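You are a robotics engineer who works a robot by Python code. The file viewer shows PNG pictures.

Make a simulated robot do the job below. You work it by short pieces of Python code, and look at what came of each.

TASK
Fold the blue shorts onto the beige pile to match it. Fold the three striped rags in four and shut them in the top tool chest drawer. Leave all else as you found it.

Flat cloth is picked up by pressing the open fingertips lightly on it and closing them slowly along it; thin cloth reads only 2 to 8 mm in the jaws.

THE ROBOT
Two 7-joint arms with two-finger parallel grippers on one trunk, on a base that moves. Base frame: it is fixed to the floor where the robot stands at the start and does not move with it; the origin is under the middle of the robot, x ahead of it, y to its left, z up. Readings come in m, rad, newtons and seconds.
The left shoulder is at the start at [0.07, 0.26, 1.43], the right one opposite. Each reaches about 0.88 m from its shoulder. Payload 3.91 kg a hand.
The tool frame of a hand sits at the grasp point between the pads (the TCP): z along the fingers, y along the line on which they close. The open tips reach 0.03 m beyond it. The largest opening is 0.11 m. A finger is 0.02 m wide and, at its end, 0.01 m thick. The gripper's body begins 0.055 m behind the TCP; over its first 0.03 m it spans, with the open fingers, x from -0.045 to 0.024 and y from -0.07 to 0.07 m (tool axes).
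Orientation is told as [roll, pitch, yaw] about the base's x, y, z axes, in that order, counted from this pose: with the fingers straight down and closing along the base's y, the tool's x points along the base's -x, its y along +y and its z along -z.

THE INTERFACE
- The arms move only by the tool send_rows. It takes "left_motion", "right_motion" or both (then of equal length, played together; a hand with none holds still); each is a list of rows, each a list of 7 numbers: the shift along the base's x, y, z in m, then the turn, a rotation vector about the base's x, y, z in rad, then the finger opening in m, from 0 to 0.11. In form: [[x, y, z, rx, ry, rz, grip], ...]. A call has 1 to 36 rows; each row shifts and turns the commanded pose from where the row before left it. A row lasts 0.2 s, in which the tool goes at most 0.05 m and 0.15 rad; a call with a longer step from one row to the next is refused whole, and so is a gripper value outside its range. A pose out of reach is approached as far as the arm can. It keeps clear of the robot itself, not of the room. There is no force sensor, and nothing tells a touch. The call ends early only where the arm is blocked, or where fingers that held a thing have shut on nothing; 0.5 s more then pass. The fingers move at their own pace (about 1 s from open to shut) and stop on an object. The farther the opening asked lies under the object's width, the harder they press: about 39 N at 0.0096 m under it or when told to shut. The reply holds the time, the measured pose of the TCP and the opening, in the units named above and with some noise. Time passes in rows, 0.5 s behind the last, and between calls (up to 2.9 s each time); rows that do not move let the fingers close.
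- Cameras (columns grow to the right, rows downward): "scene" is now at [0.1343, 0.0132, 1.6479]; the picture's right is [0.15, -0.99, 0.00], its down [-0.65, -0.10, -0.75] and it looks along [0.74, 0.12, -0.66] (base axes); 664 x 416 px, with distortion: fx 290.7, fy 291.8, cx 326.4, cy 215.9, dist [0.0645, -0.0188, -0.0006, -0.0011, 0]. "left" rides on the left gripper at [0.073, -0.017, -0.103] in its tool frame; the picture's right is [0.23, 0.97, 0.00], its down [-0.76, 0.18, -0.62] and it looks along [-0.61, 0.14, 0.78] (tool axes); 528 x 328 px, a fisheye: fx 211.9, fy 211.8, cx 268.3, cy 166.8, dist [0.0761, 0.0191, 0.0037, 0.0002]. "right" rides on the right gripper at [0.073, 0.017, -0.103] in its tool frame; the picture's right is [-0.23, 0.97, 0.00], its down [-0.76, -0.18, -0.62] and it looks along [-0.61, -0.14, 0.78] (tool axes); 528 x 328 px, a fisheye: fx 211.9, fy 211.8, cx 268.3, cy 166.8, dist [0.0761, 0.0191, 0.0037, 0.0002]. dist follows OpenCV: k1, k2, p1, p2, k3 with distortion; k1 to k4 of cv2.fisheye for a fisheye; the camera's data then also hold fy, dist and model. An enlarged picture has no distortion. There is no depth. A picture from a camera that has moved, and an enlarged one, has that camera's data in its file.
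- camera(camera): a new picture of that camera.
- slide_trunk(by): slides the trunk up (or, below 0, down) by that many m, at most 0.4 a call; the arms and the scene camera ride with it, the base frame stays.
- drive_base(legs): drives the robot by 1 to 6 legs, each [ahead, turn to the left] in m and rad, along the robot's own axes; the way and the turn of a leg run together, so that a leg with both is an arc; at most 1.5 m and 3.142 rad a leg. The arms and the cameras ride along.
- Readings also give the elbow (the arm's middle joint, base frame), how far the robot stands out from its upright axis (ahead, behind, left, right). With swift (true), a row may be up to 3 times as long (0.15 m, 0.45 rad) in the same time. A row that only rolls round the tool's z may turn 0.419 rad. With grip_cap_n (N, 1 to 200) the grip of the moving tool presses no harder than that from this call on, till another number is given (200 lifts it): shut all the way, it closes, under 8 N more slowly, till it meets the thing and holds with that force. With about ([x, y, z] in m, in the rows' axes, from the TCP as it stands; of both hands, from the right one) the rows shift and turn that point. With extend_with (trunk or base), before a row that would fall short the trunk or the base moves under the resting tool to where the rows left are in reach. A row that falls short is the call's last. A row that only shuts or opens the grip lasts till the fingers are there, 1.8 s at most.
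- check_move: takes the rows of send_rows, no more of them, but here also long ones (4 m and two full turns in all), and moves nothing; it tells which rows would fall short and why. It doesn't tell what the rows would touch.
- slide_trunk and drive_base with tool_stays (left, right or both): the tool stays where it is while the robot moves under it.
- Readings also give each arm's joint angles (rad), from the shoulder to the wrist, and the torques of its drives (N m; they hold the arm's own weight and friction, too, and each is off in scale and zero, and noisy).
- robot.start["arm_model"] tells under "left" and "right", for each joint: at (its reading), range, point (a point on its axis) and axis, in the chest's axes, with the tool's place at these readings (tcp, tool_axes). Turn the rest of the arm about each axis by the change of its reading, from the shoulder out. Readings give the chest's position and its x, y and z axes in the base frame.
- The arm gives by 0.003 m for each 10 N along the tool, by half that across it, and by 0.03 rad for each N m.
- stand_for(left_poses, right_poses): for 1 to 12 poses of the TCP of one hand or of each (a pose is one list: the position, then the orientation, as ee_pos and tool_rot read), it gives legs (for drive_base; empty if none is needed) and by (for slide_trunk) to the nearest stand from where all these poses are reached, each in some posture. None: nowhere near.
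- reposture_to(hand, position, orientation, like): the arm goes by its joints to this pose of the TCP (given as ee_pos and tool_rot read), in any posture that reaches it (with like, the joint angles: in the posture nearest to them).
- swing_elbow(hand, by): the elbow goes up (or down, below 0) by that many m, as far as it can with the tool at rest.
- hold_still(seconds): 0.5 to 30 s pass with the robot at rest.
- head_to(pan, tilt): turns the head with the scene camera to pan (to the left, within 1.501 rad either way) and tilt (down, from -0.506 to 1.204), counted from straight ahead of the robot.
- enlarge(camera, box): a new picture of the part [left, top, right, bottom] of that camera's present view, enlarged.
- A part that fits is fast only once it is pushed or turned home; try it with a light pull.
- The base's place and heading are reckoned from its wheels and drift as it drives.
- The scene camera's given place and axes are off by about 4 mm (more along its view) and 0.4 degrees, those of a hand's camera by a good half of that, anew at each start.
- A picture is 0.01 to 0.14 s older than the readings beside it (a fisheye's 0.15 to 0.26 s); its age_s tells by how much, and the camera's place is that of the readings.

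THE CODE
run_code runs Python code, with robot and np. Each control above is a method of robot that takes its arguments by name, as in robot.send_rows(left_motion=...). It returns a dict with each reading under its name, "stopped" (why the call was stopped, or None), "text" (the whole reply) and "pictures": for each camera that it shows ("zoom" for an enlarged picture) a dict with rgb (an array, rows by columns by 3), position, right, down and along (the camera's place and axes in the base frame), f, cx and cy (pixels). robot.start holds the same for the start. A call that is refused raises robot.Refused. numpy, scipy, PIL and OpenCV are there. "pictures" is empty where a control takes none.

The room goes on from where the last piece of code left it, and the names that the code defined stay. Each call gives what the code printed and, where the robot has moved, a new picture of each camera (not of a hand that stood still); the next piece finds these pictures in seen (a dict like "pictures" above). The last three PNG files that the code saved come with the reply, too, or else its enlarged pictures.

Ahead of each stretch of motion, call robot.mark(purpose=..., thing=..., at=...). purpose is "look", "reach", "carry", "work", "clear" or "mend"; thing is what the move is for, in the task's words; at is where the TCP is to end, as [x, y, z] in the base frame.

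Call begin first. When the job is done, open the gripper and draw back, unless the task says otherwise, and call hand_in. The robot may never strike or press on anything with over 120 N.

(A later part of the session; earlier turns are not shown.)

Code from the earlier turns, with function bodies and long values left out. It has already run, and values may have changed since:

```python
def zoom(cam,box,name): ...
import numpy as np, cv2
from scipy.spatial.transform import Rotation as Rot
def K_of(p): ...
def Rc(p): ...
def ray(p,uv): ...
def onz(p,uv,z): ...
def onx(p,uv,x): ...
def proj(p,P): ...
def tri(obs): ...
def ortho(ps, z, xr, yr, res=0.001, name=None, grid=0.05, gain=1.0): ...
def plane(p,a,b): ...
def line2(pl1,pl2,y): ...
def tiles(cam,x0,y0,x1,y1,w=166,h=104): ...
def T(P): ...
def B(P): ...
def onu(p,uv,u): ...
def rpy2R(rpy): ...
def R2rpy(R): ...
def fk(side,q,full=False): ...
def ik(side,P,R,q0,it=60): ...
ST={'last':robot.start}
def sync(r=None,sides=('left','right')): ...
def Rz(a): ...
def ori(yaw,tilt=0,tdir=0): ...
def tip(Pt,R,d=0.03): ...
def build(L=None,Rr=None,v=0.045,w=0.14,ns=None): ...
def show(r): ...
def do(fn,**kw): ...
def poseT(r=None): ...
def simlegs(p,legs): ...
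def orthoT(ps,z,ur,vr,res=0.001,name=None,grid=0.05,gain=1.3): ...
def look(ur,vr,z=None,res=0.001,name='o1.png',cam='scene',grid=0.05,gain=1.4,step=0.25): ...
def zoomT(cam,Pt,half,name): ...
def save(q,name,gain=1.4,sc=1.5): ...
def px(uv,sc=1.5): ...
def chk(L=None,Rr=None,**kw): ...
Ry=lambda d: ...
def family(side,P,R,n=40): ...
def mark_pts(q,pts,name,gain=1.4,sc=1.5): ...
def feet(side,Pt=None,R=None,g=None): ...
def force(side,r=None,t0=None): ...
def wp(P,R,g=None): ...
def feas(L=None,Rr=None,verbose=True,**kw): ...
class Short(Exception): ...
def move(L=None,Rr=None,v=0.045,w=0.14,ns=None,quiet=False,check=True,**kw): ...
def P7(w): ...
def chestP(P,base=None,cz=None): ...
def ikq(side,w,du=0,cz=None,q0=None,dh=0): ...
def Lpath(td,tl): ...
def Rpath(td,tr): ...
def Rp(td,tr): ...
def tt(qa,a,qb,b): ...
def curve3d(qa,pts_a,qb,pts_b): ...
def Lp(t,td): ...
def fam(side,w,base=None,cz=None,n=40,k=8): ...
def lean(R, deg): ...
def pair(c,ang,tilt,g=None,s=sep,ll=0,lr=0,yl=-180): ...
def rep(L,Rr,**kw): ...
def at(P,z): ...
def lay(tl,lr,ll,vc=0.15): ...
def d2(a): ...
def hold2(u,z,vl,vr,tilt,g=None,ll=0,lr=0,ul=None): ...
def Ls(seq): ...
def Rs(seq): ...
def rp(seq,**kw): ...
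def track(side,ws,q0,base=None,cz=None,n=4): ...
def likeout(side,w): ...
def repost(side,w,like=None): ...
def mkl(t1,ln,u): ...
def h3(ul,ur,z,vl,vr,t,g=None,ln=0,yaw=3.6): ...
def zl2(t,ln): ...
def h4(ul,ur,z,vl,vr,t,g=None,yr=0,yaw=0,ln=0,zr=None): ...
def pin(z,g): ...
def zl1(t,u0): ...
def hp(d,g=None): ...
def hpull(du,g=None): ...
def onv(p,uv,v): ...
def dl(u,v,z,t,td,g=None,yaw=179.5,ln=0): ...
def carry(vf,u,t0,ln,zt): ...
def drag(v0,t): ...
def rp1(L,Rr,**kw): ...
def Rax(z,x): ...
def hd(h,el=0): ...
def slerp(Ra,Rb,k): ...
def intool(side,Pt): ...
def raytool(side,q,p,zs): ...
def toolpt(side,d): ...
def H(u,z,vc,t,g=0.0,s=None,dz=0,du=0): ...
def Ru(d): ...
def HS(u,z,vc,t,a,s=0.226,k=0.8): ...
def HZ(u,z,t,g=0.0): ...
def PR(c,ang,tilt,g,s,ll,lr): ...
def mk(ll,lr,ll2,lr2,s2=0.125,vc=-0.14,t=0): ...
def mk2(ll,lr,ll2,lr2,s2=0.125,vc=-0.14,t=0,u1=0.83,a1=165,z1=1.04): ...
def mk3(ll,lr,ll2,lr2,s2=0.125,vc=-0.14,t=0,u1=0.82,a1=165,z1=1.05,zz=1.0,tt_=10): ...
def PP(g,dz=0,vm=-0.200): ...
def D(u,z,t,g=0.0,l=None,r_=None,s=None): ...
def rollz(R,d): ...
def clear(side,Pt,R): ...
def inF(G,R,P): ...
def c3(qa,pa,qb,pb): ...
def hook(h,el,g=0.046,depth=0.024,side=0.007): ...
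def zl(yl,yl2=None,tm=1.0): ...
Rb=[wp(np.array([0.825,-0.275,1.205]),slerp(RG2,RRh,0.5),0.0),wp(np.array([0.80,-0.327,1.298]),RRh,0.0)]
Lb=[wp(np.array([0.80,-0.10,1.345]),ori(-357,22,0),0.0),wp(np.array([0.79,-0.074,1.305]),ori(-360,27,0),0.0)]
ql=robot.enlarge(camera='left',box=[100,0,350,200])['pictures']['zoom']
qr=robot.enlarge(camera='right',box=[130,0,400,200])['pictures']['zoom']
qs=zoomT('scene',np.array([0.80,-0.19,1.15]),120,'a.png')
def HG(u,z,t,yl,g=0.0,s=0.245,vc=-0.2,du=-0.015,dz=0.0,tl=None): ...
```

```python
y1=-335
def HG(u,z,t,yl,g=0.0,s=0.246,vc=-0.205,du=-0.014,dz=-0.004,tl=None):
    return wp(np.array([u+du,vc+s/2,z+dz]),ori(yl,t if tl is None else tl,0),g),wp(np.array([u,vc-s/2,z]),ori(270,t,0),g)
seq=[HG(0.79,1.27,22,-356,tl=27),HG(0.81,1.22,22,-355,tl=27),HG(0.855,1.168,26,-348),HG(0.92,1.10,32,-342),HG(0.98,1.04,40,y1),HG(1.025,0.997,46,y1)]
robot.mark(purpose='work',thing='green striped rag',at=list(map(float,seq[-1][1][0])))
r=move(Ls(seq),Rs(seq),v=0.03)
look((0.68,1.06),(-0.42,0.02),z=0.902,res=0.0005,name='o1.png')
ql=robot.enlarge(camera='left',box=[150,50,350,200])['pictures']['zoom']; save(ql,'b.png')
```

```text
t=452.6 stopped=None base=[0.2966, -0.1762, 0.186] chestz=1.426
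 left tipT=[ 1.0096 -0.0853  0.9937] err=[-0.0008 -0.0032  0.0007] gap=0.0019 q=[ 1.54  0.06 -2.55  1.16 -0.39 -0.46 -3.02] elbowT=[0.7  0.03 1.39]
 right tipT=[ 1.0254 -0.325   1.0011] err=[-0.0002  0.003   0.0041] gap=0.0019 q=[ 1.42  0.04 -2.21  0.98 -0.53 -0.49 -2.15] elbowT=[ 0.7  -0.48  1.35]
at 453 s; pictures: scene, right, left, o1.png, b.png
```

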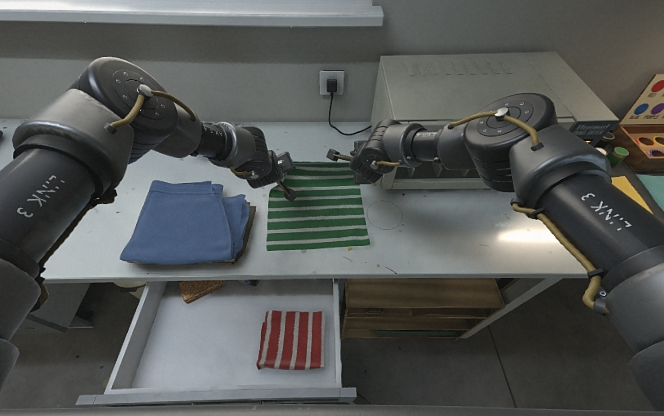

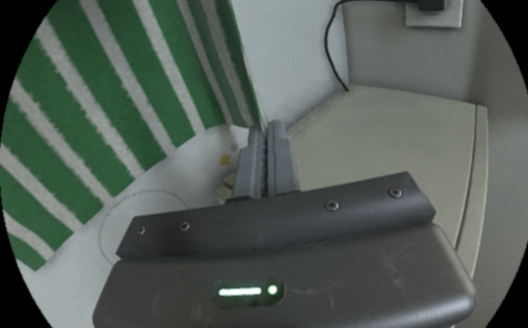

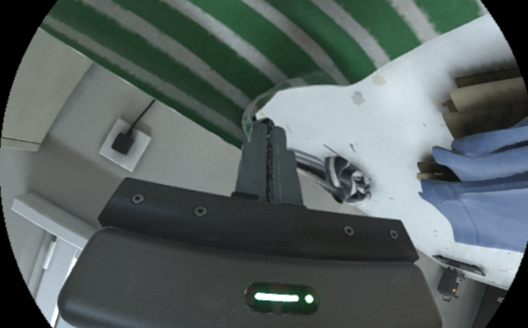

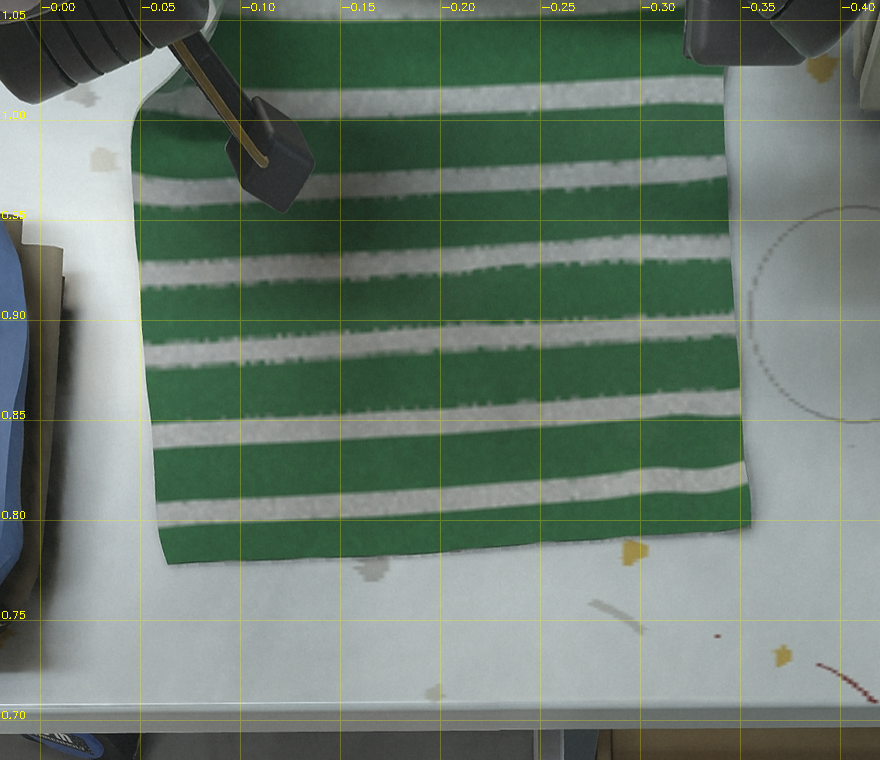

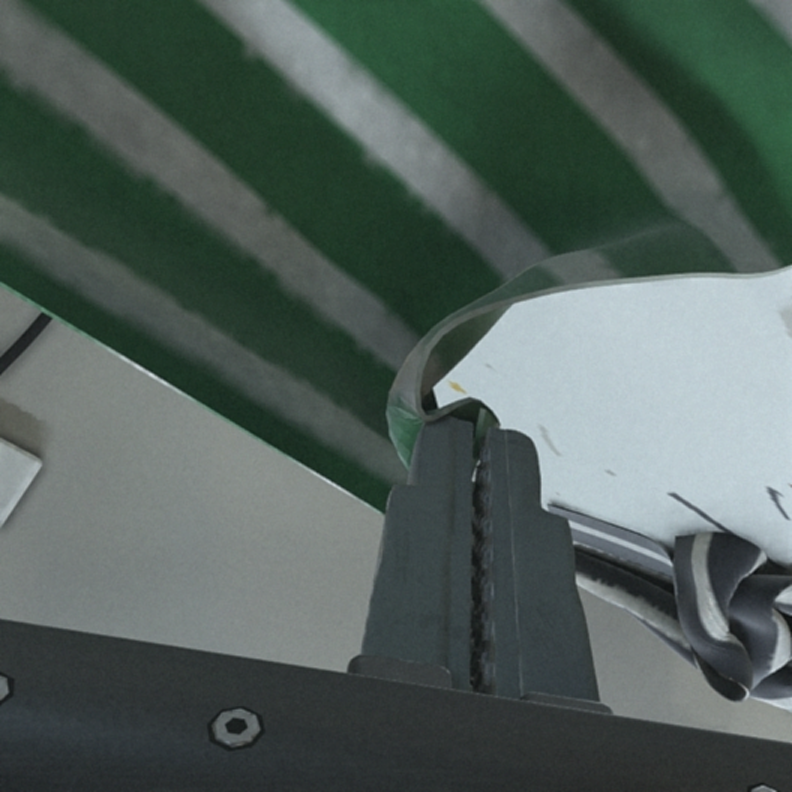

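```python
def HG2(u,z,vr,t,yl,g=0.0,s=0.237,du=-0.03,dz=-0.005,tl=None,yr=273):
    return wp(np.array([u+du,vr+s,z+dz]),ori(yl,t if tl is None else tl,0),g),wp(np.array([u,vr,z]),ori(yr,t,3),g)
for ye in (-375,-368,-362,-356,-350):
    seq=[HG2(1.01,1.012,-0.331,45,-337,du=-0.022),HG2(0.975,1.017,-0.334,45,-341),HG2(0.922,1.0,-0.338,45,-345),HG2(0.868,0.968,-0.341,45,(ye-345)/2),HG2(0.83,0.932,-0.344,45,ye,du=-0.035)]
    ok=feas(Ls(seq),Rs(seq),v=0.03,verbose=False); print(ye,ok)
    if ok: break
r=move(Ls(seq),Rs(seq),v=0.03)
look((0.68,1.06),(-0.42,0.02),z=0.902,res=0.0005,name='o1.png')
ql=robot.enlarge(camera='left',box=[170,60,370,210])['pictures']['zoom']; save(ql,'b.png')
qr=robot.enlarge(camera='right',box=[130,30,400,230])['pictures']['zoom']; save(qr,'c.png',gain=1.5)
```

```text
-375 False
-368 True
t=455.3 stopped=None base=[0.2966, -0.1762, 0.186] chestz=1.426
 left tipT=[ 0.7934 -0.1078  0.9279] err=[-0.0014 -0.0012  0.0009] gap=0.0019 q=[ 1.43 -0.03 -2.56  1.74 -0.81 -1.05 -3.  ] elbowT=[0.7  0.   1.35]
 right tipT=[ 0.8309 -0.3438  0.9333] err=[0.0008 0.0005 0.0013] gap=0.0019 q=[ 1.31  0.25 -2.22  1.67 -0.53 -1.07 -2.04] elbowT=[ 0.68 -0.56  1.31]
at 455 s; pictures: scene, right, left, o1.png, b.png, c.png
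```

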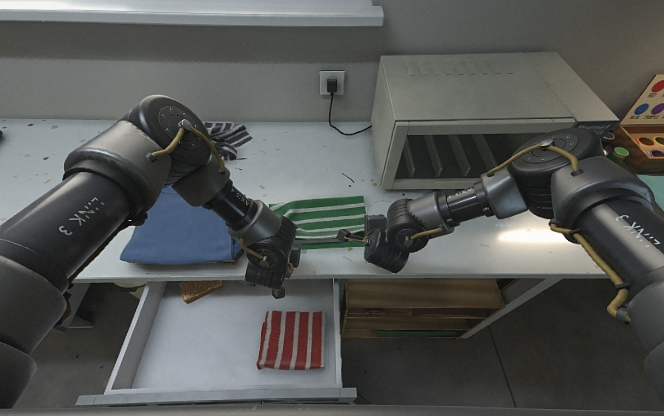

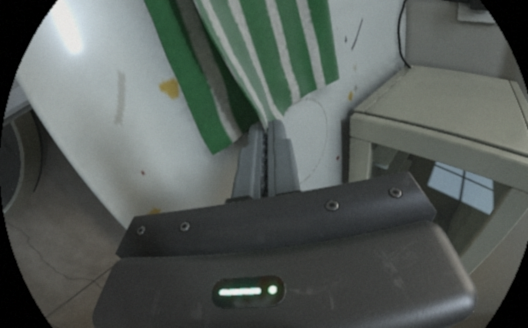

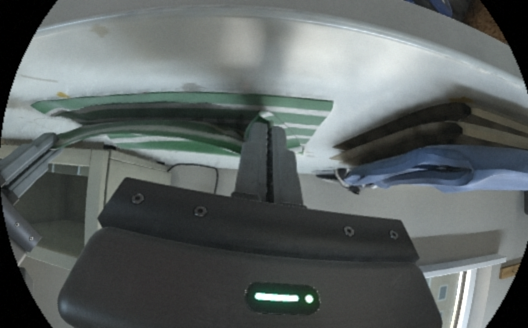

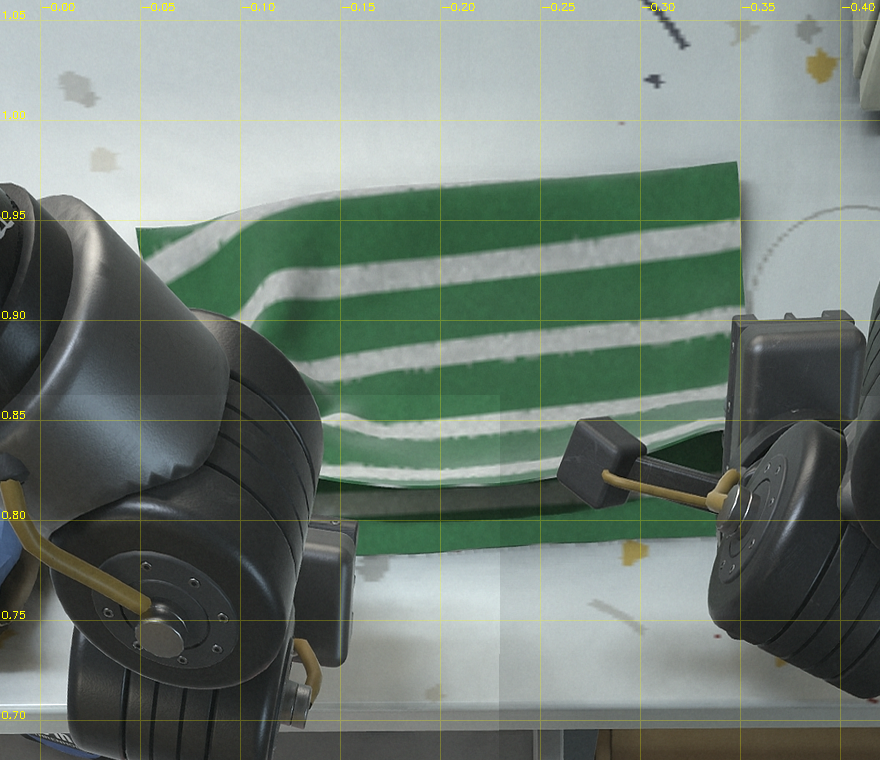

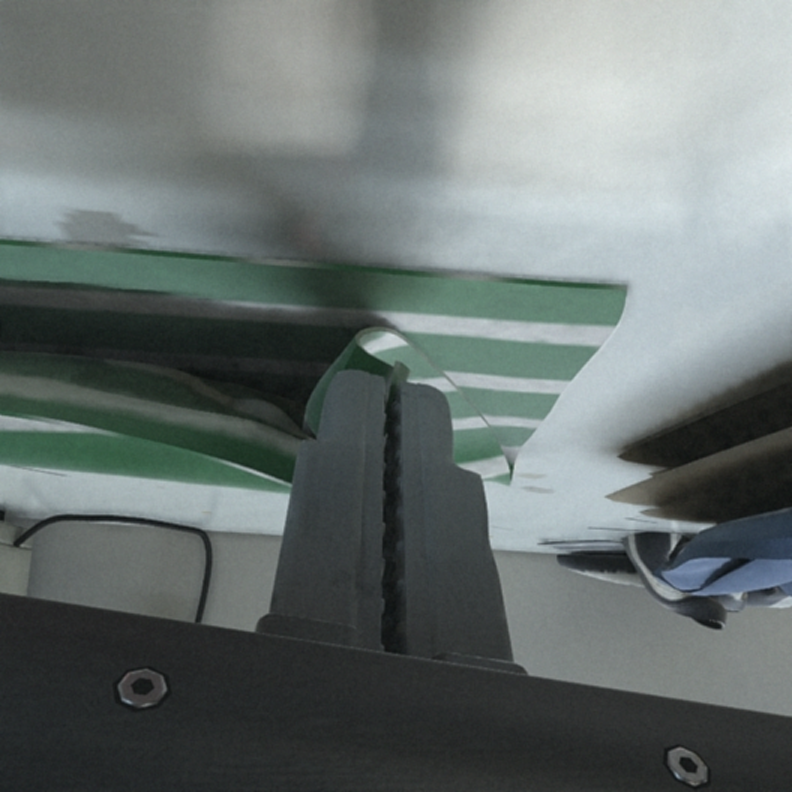

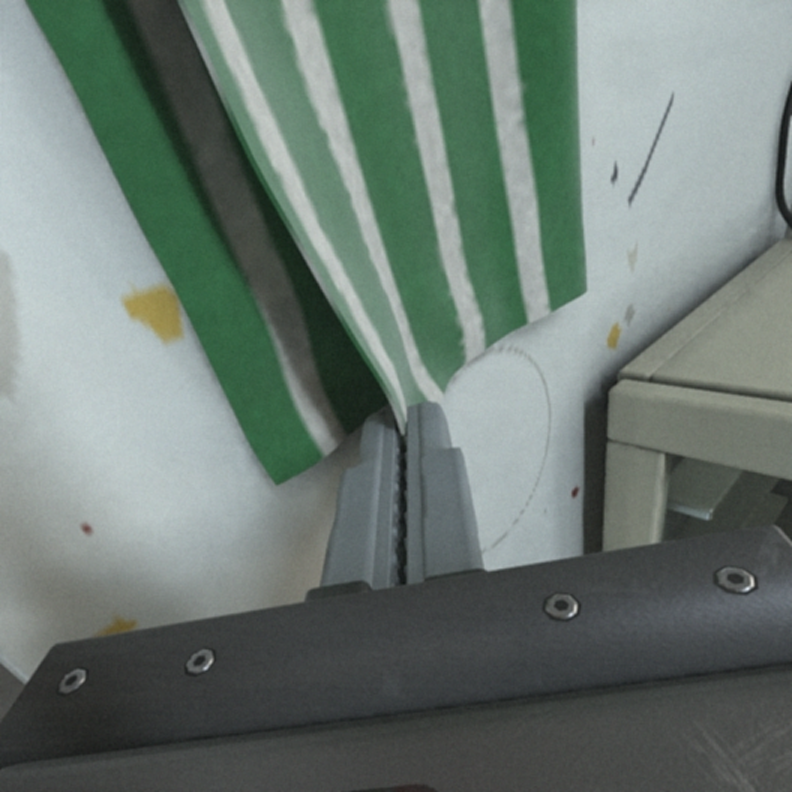

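```python
for ye,t,td in [(-400,45,45),(-390,45,35),(-385,45,25),(-380,45,15),(-372,45,0),(-368,45,0)]:
    L=[wp(np.array([0.775,-0.094,0.918]),ori(ye,t,td),0.0)]
    Rr=[wp(np.array([0.812,-0.345,0.919]),ori(273,46,3),0.0)]
    print(ye,t,td,rp1(L,Rr)[:150])
for t,td in [(45,60),(55,45),(55,0),(55,-30),(30,90),(30,0)]:
    for ye in (-420,-410,-400,-390,-380,-370,-360,-350):
        if feas([wp(np.array([0.775,-0.094,0.918]),ori(ye,t,td),0.0)],Rr,verbose=False): print(t,td,ye,T(ori(ye,t,td)[:,1]).round(2),T(ori(ye,t,td)[:,0]).round(2)); break
```

```text
-400 45 45 left hand would fall short: row 3, 4, 5, 6, 7 (row 3: joint 3, 7 at its end; short by 0.002 m and 0.14 rad; AP)
-390 45 35 left hand would fall short: row 4, 5 (row 4: joint 3, 7 at its end; short by 0.003 m and 0.122 rad; AP)
-385 45 25 every row is in reach
-380 45 15 every row is in reach
-372 45 0 left hand would fall short: row 1 (row 1: joint 3, 7 at its end; short by 0.017 m and 0.052 rad; AP)
-368 45 0 every row is in reach
45 60 -360 [-0.13  0.78  0.61] [-0.93  0.13 -0.35]
55 0 -380 [0.2  0.94 0.28] [-0.54  0.34 -0.77]
30 0 -350 [-0.15  0.98 -0.09] [-0.85 -0.17 -0.49]
at 455 s; pictures: scene
```

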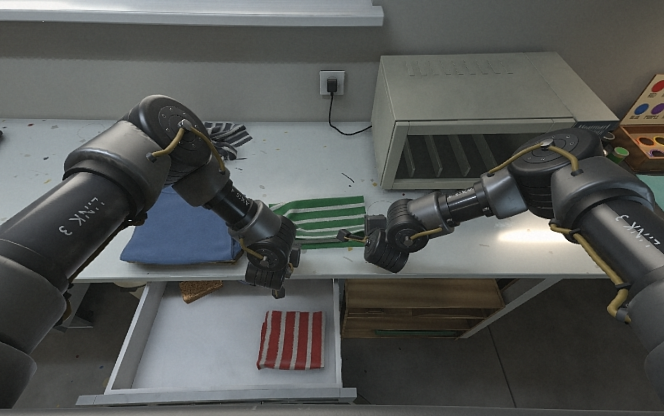

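```python
Rid=ori(-90,55,0); res=[]
PLf=np.array([0.775,-0.09,0.919])
for t in (45,52,60):
  for td in (15,25,35):
    for ye in (-410,-400,-393,-386,-380,-373):
        R_=ori(ye,t,td)
        if feas([wp(PLf,R_,0.0)],Rr,verbose=False):
            res.append((np.degrees(np.arccos(R_[:,1]@Rid[:,1])),np.degrees(np.linalg.norm(Rot.from_matrix(R_@Rid.T).as_rotvec())),t,td,ye)); break
for x in sorted(res): print(np.round(x,1)); 
for x in sorted(res)[:3]: clear('left',PLf,ori(x[4],x[2],x[3]))
```

```text
[  46.3   51.    52.    25.  -393. ]
[  48.8   57.1   52.    35.  -386. ]
[  50.7   52.3   52.    15.  -393. ]
[  54.3   59.    45.    25.  -386. ]
[  56.1   64.    45.    35.  -380. ]
[  58.3   60.5   45.    15.  -386. ]
cam [ 0.628 -0.1    0.959] body min [ 0.657 -0.206  0.916] max [ 0.761 -0.056  1.057]
cam [ 0.632 -0.122  0.961] body min [ 0.669 -0.217  0.915] max [ 0.765 -0.067  1.057]
cam [ 0.626 -0.086  0.952] body min [ 0.651 -0.194  0.919] max [ 0.755 -0.041  1.056]
at 455 s; pictures: scene
```

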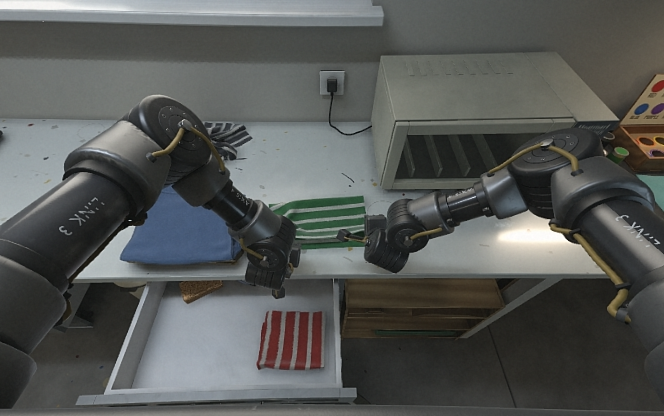

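```python
RLf=ori(-393,52,25); PLf=np.array([0.777,-0.090,0.919])
r=move([wp(PLf,RLf,0.0)],Rr,v=0.02,w=0.12)
look((0.68,1.06),(-0.42,0.02),z=0.902,res=0.0005,name='o1.png')
ql=robot.enlarge(camera='left',box=[170,60,370,210])['pictures']['zoom']; save(ql,'b.png')
qr=robot.enlarge(camera='right',box=[130,0,400,200])['pictures']['zoom']; save(qr,'c.png',gain=1.5)
```

```text
t=457.0 stopped=None base=[0.2966, -0.1762, 0.186] chestz=1.425
 left tipT=[ 0.7759 -0.0905  0.9196] err=[-0.001  -0.0003  0.0008] gap=0.0019 q=[ 1.28 -0.26 -2.56  1.51 -1.46 -0.84 -3.01] elbowT=[ 0.66 -0.09  1.3 ]
 right tipT=[ 0.8126 -0.3448  0.921 ] err=[0.0006 0.0005 0.0021] gap=0.0019 q=[ 1.28  0.24 -2.27  1.69 -0.48 -1.13 -2.04] elbowT=[ 0.68 -0.56  1.3 ]
at 457 s; pictures: scene, right, left, o1.png, b.png, c.png
```

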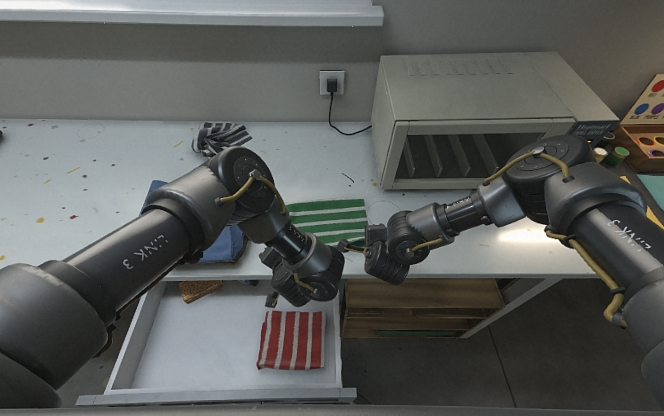

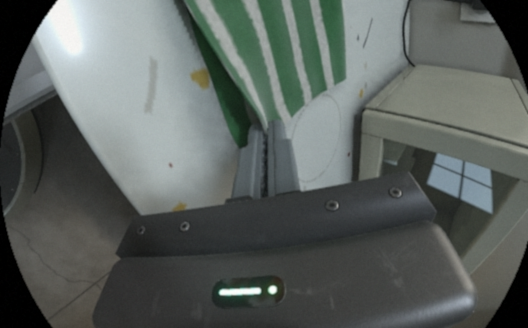

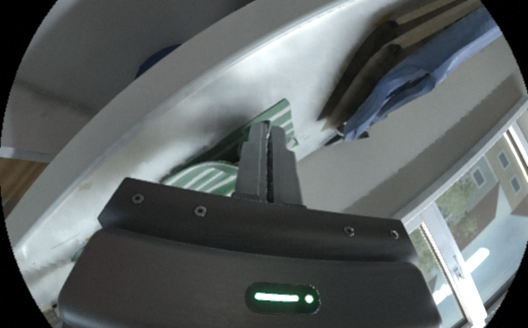

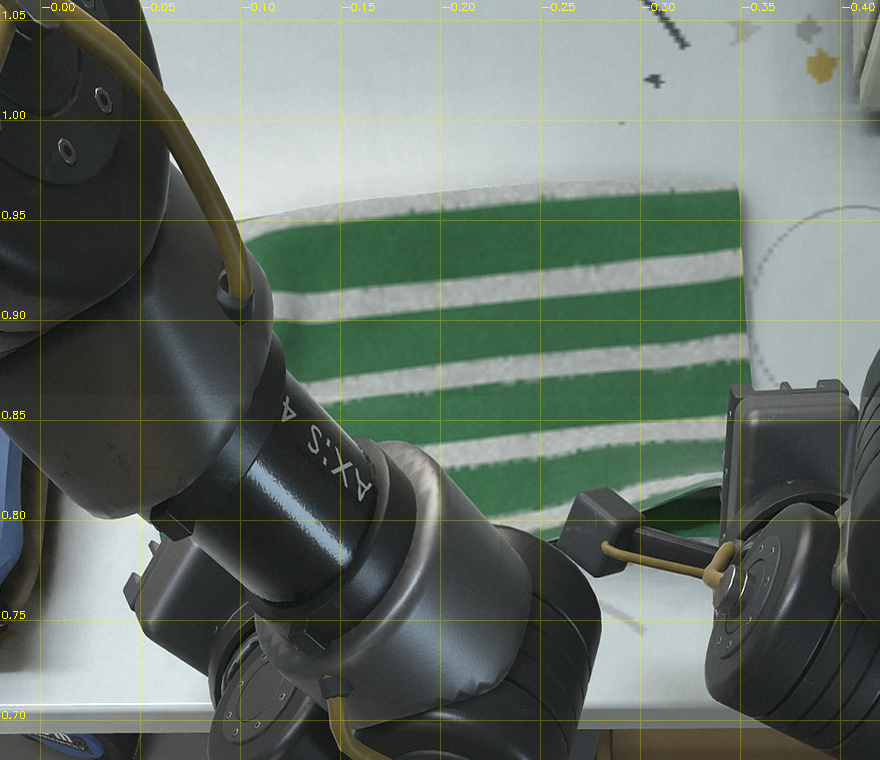

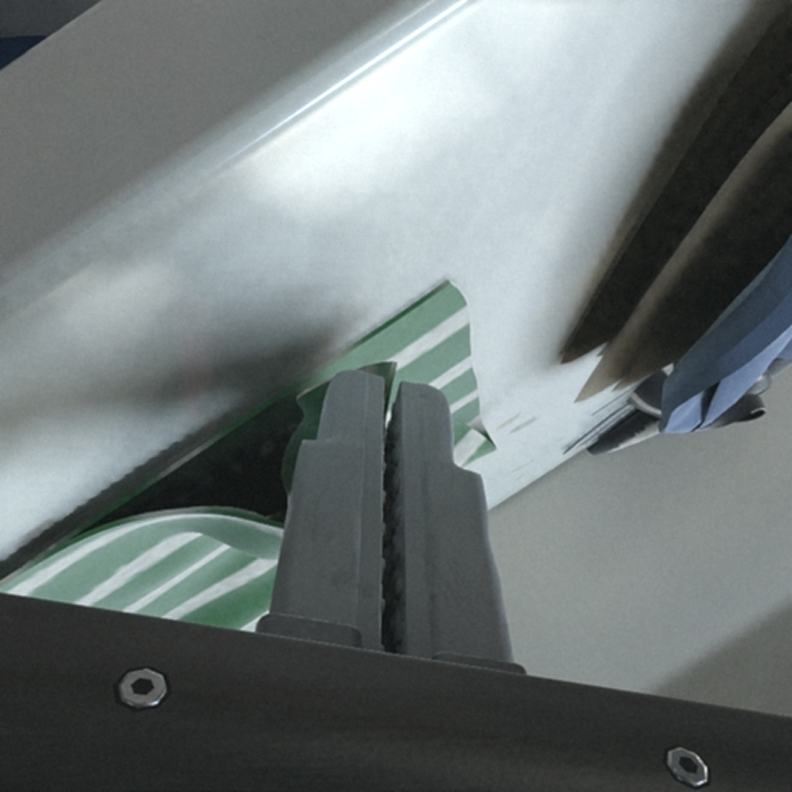

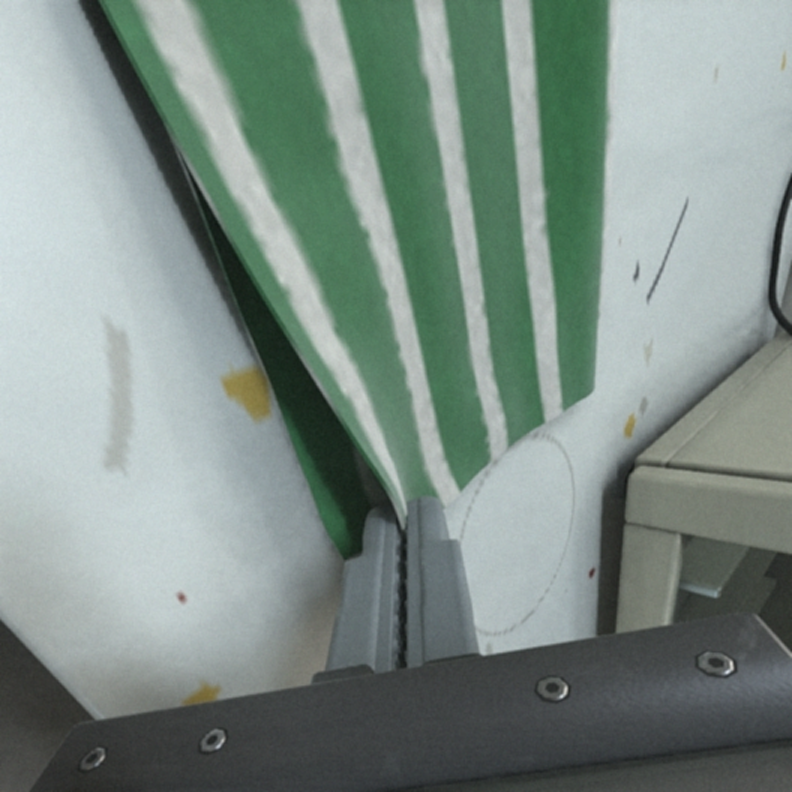

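```python
PL1=np.array([0.780,-0.078,0.918]); RRf=ori(273,46,3); PR1=np.array([0.810,-0.346,0.918])
L=[wp(PL1,RLf,0.0),wp(PL1+np.array([-0.001,0.002,0]),RLf,0.014),wp(PL1+np.array([-0.035,0.012,0.004]),RLf,0.016)]
Rr=[wp(PR1,RRf,0.0),wp(PR1+np.array([-0.001,0,0.001]),RRf,0.014),wp(PR1+np.array([-0.035,-0.006,0.003]),RRf,0.016)]
print(rp1(L,Rr,v=0.02))
r=move(L,Rr,v=0.02)
ql=robot.enlarge(camera='left',box=[170,60,370,210])['pictures']['zoom']; save(ql,'b.png')
qr=robot.enlarge(camera='right',box=[130,0,400,200])['pictures']['zoom']; save(qr,'c.png',gain=1.5)
```

```text
left hand would fall short: row 3, 4 (row 3: joint 3, 5, 7 at its end; short by 0.015 m and 0.0 rad; AP)
4 rows; left hand would fall short: row 3, 4 (row 3: joint 3, 5, 7 at its end (1 is at the shoulder); short by 0.015 m and 0.0 rad; another posture of the arm reaches the last pose; with extend_with the robot looks for a place from which the rows are in reach)
Traceback (most recent call last):
  File "code217", line 6, in <module>
    r=move(L,Rr,v=0.02)
  File "code23", line 11, in move
    if check and not feas(L,Rr,v=v,w=w,ns=ns): raise Short()
                                               ^^^^^^^^^^^^^
Short
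at 457 s; pictures: scene
```

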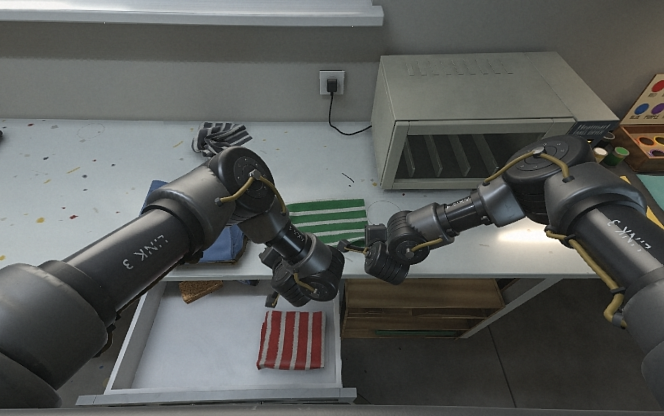

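```python
L[2]=wp(PL1+np.array([-0.035,0.012,0.006]),ori(-383,47,18),0.016)
print(rp1(L,Rr,v=0.02))
r=move(L,Rr,v=0.02)
ql=robot.enlarge(camera='left',box=[170,60,370,210])['pictures']['zoom']; save(ql,'b.png')
qr=robot.enlarge(camera='right',box=[130,0,400,200])['pictures']['zoom']; save(qr,'c.png',gain=1.5)
```

```text
every row is in reach
t=458.8 stopped=None base=[0.2966, -0.1762, 0.186] chestz=1.425
 left tipT=[ 0.7443 -0.0671  0.9248] err=[-0.0006 -0.0008  0.0009] gap=0.0152 q=[ 1.31 -0.15 -2.54  1.76 -1.47 -0.98 -2.71] elbowT=[ 0.68 -0.04  1.3 ]
 right tipT=[ 0.7766 -0.352   0.9229] err=[0.0016 0.0004 0.002 ] gap=0.0155 q=[ 1.25  0.27 -2.26  1.8  -0.53 -1.24 -2.  ] elbowT=[ 0.67 -0.57  1.29]
at 459 s; pictures: scene, right, left, b.png, c.png
```

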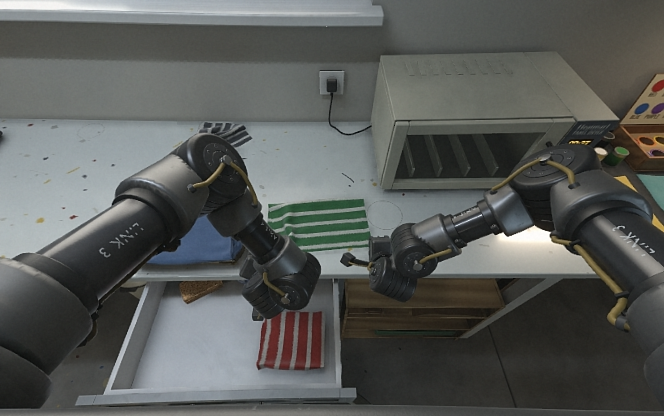

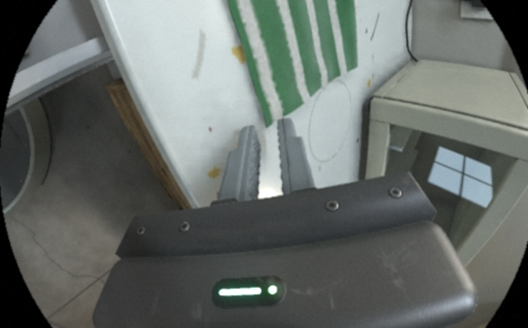

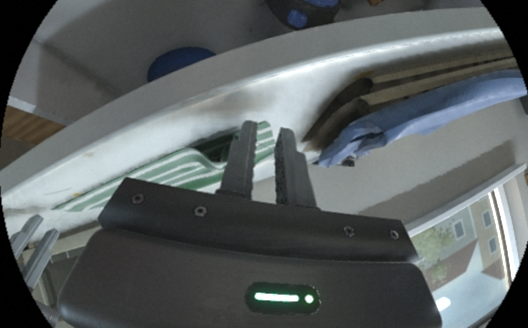

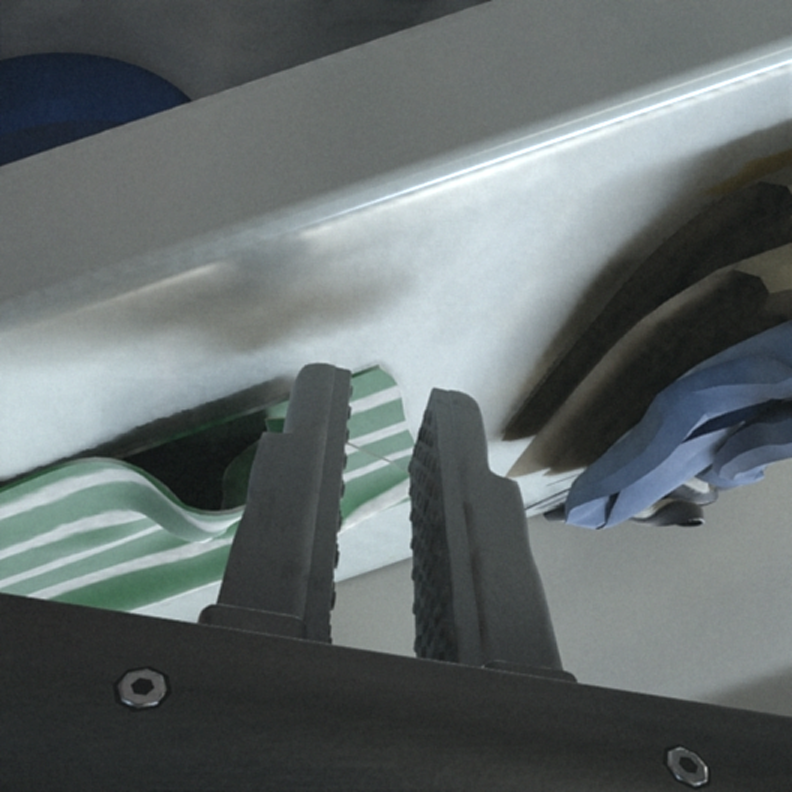

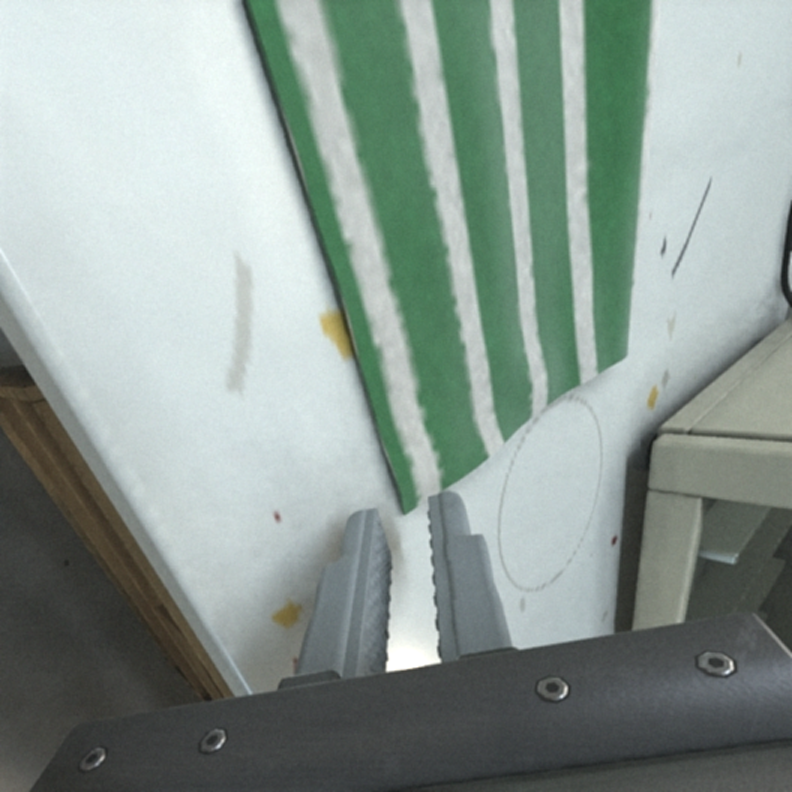

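```python
L=[wp(np.array([0.74,-0.04,0.99]),ori(-350,28,10),0.03),wp(np.array([0.78,0.01,1.04]),ori(-275,15,0),0.045),wp(np.array([0.84,0.03,1.05]),ori(-200,12,0),0.05)]
Rr=[wp(np.array([0.76,-0.38,0.985]),ori(240,28,0),0.03),wp(np.array([0.74,-0.42,1.03]),ori(165,15,0),0.045),wp(np.array([0.73,-0.42,1.04]),ori(90,12,0),0.05)]
print(rp1(L,Rr,w=0.15))
rows,cur=build(L,Rr,v=0.03,w=0.3); print(len(rows['left']),np.abs(np.array(rows['left'])).max(0))
print(rp1(L,Rr,v=0.03,w=0.3))
```

```text
every row is in reach
13 [0.0113 0.012  0.024  0.1757 0.0345 0.2546 0.05  ]
every row is in reach
at 459 s; pictures: scene
```

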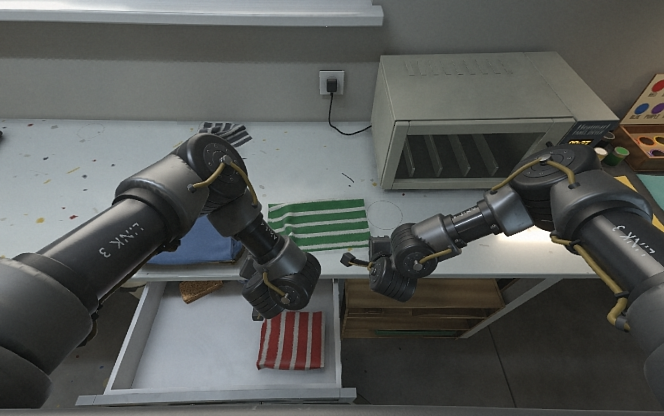

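```python
robot.mark(purpose='reach',thing='green striped rag',at=list(map(float,Rr[-1][0])))
r=move(L,Rr,w=0.15)
look((0.72,1.02),(-0.40,0.0),z=0.903,res=0.0004,name='o1.png')
ql=robot.enlarge(camera='left',box=[260,60,460,210])['pictures']['zoom']; save(ql,'b.png')
```

```text
t=463.9 stopped=None base=[0.2966, -0.1762, 0.186] chestz=1.426
 left tipT=[0.8385 0.0306 1.0503] err=[-0.0015 -0.      0.0004] gap=0.0490 q=[ 1.56  0.58 -1.87  1.65 -1.17 -0.22 -0.85] elbowT=[0.66 0.21 1.41]
 right tipT=[ 0.7308 -0.4203  1.0418] err=[ 0.0008 -0.0001  0.0018] gap=0.0493 q=[ 1.56  0.48 -1.93  2.05 -1.24 -0.38  1.53] elbowT=[ 0.67 -0.64  1.41]
at 464 s; pictures: scene, right, left, o1.png, b.png
```

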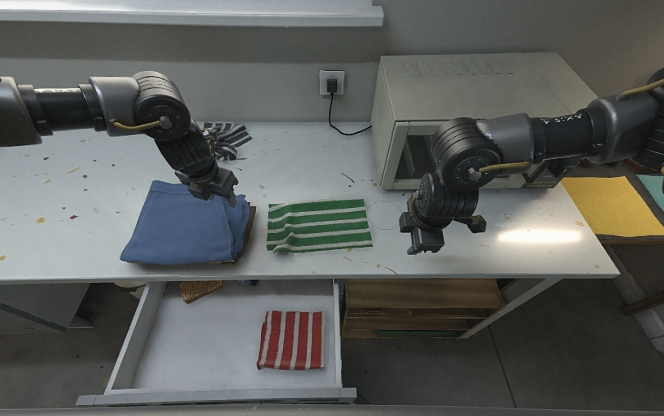

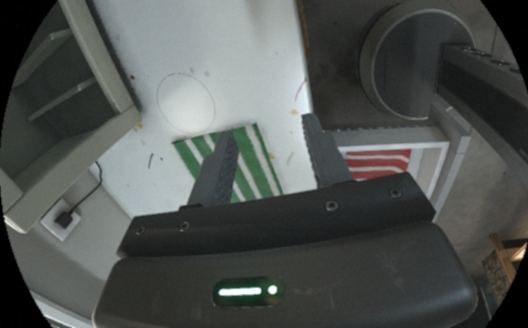

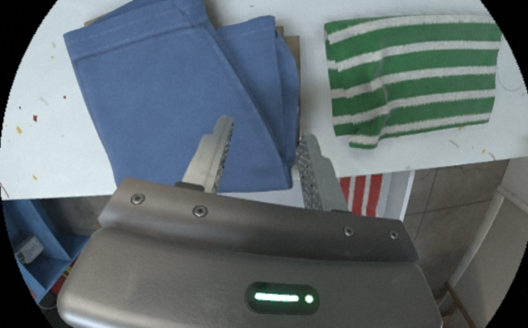

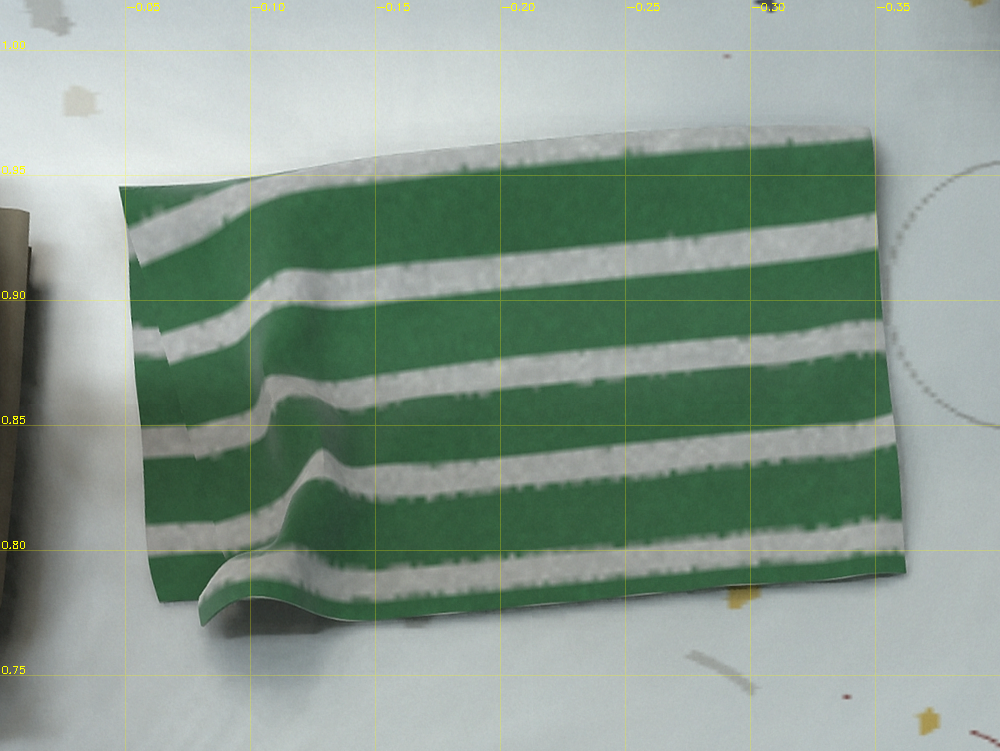

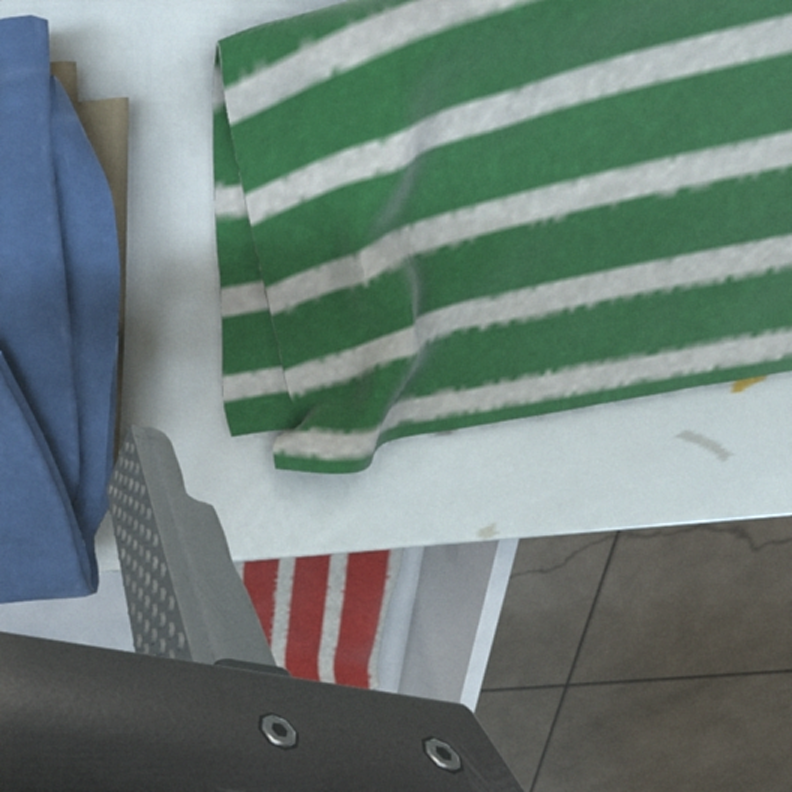

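```python
Cm=np.array([0.8665,-0.2052,0.9]); a0=4.6; s2=0.125
def mk4(ll,lr,ll2,lr2,vc=0.06):
    app=[PR([0.84,-0.205,1.02],35,0,0.05,0.20,ll*0.6,lr*0.6),PR(at(Cm,0.96),a0+5,0,0.05,0.135,ll,lr),PR(at(Cm,0.9),a0,0,0.05,s2,ll,lr)]
    lm,rm=(ll+ll2)/2,(lr+lr2)/2
    car=[PR([0.855,-0.2,0.99],a0+8,0,0,s2,ll,lr),PR([0.83,-0.19,1.06],a0+25,0,0,s2,ll,lr),PR([0.73,-0.12,1.08],60,0,0,s2,lm,rm),PR([0.655,vc,1.06],90,0,0,s2,ll2,lr2),PR([0.68,vc,0.91],90,20,0,s2,ll2,lr2),PR([0.595,vc,0.83],90,10,0,s2,ll2,lr2),PR([0.522,vc,0.778],90,-10,0,s2,ll2,lr2)]
    return app,car
for a in [(-14,28,-8,26),(-17,31,-12,28),(-20,34,-14,30),(-17,30,-17,32)]:
    app,car=mk4(*a)
    print(a,len(build(Ls(app+car),Rs(app+car),v=0.06,w=0.17)[0]['left']),rp(app+car,v=0.06,w=0.17)[:500])
```

```text
(-14, 28, -8, 26) 31 left hand would fall short: row 11 (row 11: joint 3 at its end; short by 0.011 m and 0.017 rad; AP)
right hand would fall short: row 30, 31 (row 30: the arm would meet the robot's body; short by 0.025 m and 0.105 rad; the last pose is in reach with the trunk moved by -0.05 m)
(-17, 31, -12, 28) 31 right hand would fall short: row 30, 31 (row 30: the arm would meet the robot's body; short by 0.006 m and 0.017 rad; the last pose is in reach with the trunk moved by -0.05 m)
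(-20, 34, -14, 30) 31 right hand would fall short: row 31 (row 31: the arm would meet the robot's body; short by 0.021 m and 0.087 rad; the last pose is in reach with the trunk moved by -0.05 m)
(-17, 30, -17, 32) 31 right hand would fall short: row 31 (row 31: the arm would meet the robot's body; short by 0.008 m and 0.035 rad; the last pose is in reach with the trunk moved by -0.05 m)
at 464 s; pictures: scene
```

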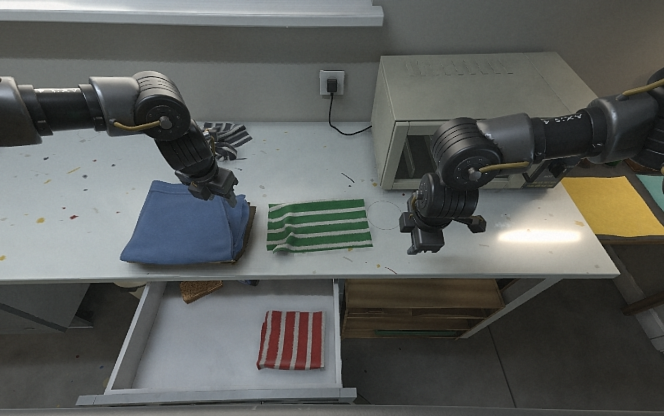

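```python
ll,lr,ll2,lr2=-14,28,-10,28
seq=[PR([0.84,-0.205,1.04],35,0,0.05,0.20,ll*0.6,lr*0.6),PR(at(Cm,1.015),a0+3,0,0.05,0.127,ll,lr)]
print(rp(seq,w=0.15))
r=move(Ls(seq),Rs(seq),w=0.15,v=0.05)
r=do('slide_trunk',by=-0.08)
app,car=mk4(ll,lr,ll2,lr2,vc=0.055)
print(rp(app[2:]+car,v=0.04,w=0.13))
d=np.array([np.cos(np.radians(a0)),np.sin(np.radians(a0)),0])
PL=at(Cm+d*s2/2,0.9005); PRr=at(Cm-d*s2/2,0.9025)
RLp,RRp=app[2][0][1],app[2][1][1]
ql=robot.enlarge(camera='left',box=[90,20,450,220])['pictures']['zoom']; mark_pts(ql,feet('left',PL,RLp),'b.png')
qr=robot.enlarge(camera='right',box=[90,20,450,220])['pictures']['zoom']; mark_pts(qr,feet('right',PRr,RRp),'c.png')
```

```text
every row is in reach
t=466.8 stopped=None base=[0.2966, -0.1762, 0.186] chestz=1.425
 left tipT=[ 0.9276 -0.1968  1.0156] err=[-0.0015 -0.0006  0.0007] gap=0.0490 q=[ 1.49 -0.18 -2.07  0.74 -1.08  0.07 -0.4 ] elbowT=[ 0.69 -0.06  1.38]
 right tipT=[ 0.8035 -0.213   1.0168] err=[-0.0002  0.0005  0.0017] gap=0.0493 q=[ 1.37  0.   -1.79  1.57 -1.26 -0.69  2.96] elbowT=[ 0.69 -0.46  1.34]
t=468.4 stopped=None base=[0.2966, -0.1762, 0.186] chestz=1.346
 left tipT=[ 0.9279 -0.1962  0.937 ] err=[0. 0. 0.] gap=0.0490 q=[ 1.48 -0.17 -2.03  0.72 -1.1   0.05 -0.43] elbowT=[ 0.69 -0.06  1.3 ]
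 right tipT=[ 0.8036 -0.213   0.9378] err=[0. 0. 0.] gap=0.0493 q=[ 1.38 -0.   -1.81  1.57 -1.25 -0.68  2.97] elbowT=[ 0.69 -0.46  1.27]
every row is in reach
at 468 s; pictures: scene, right, left, b.png, c.png
```

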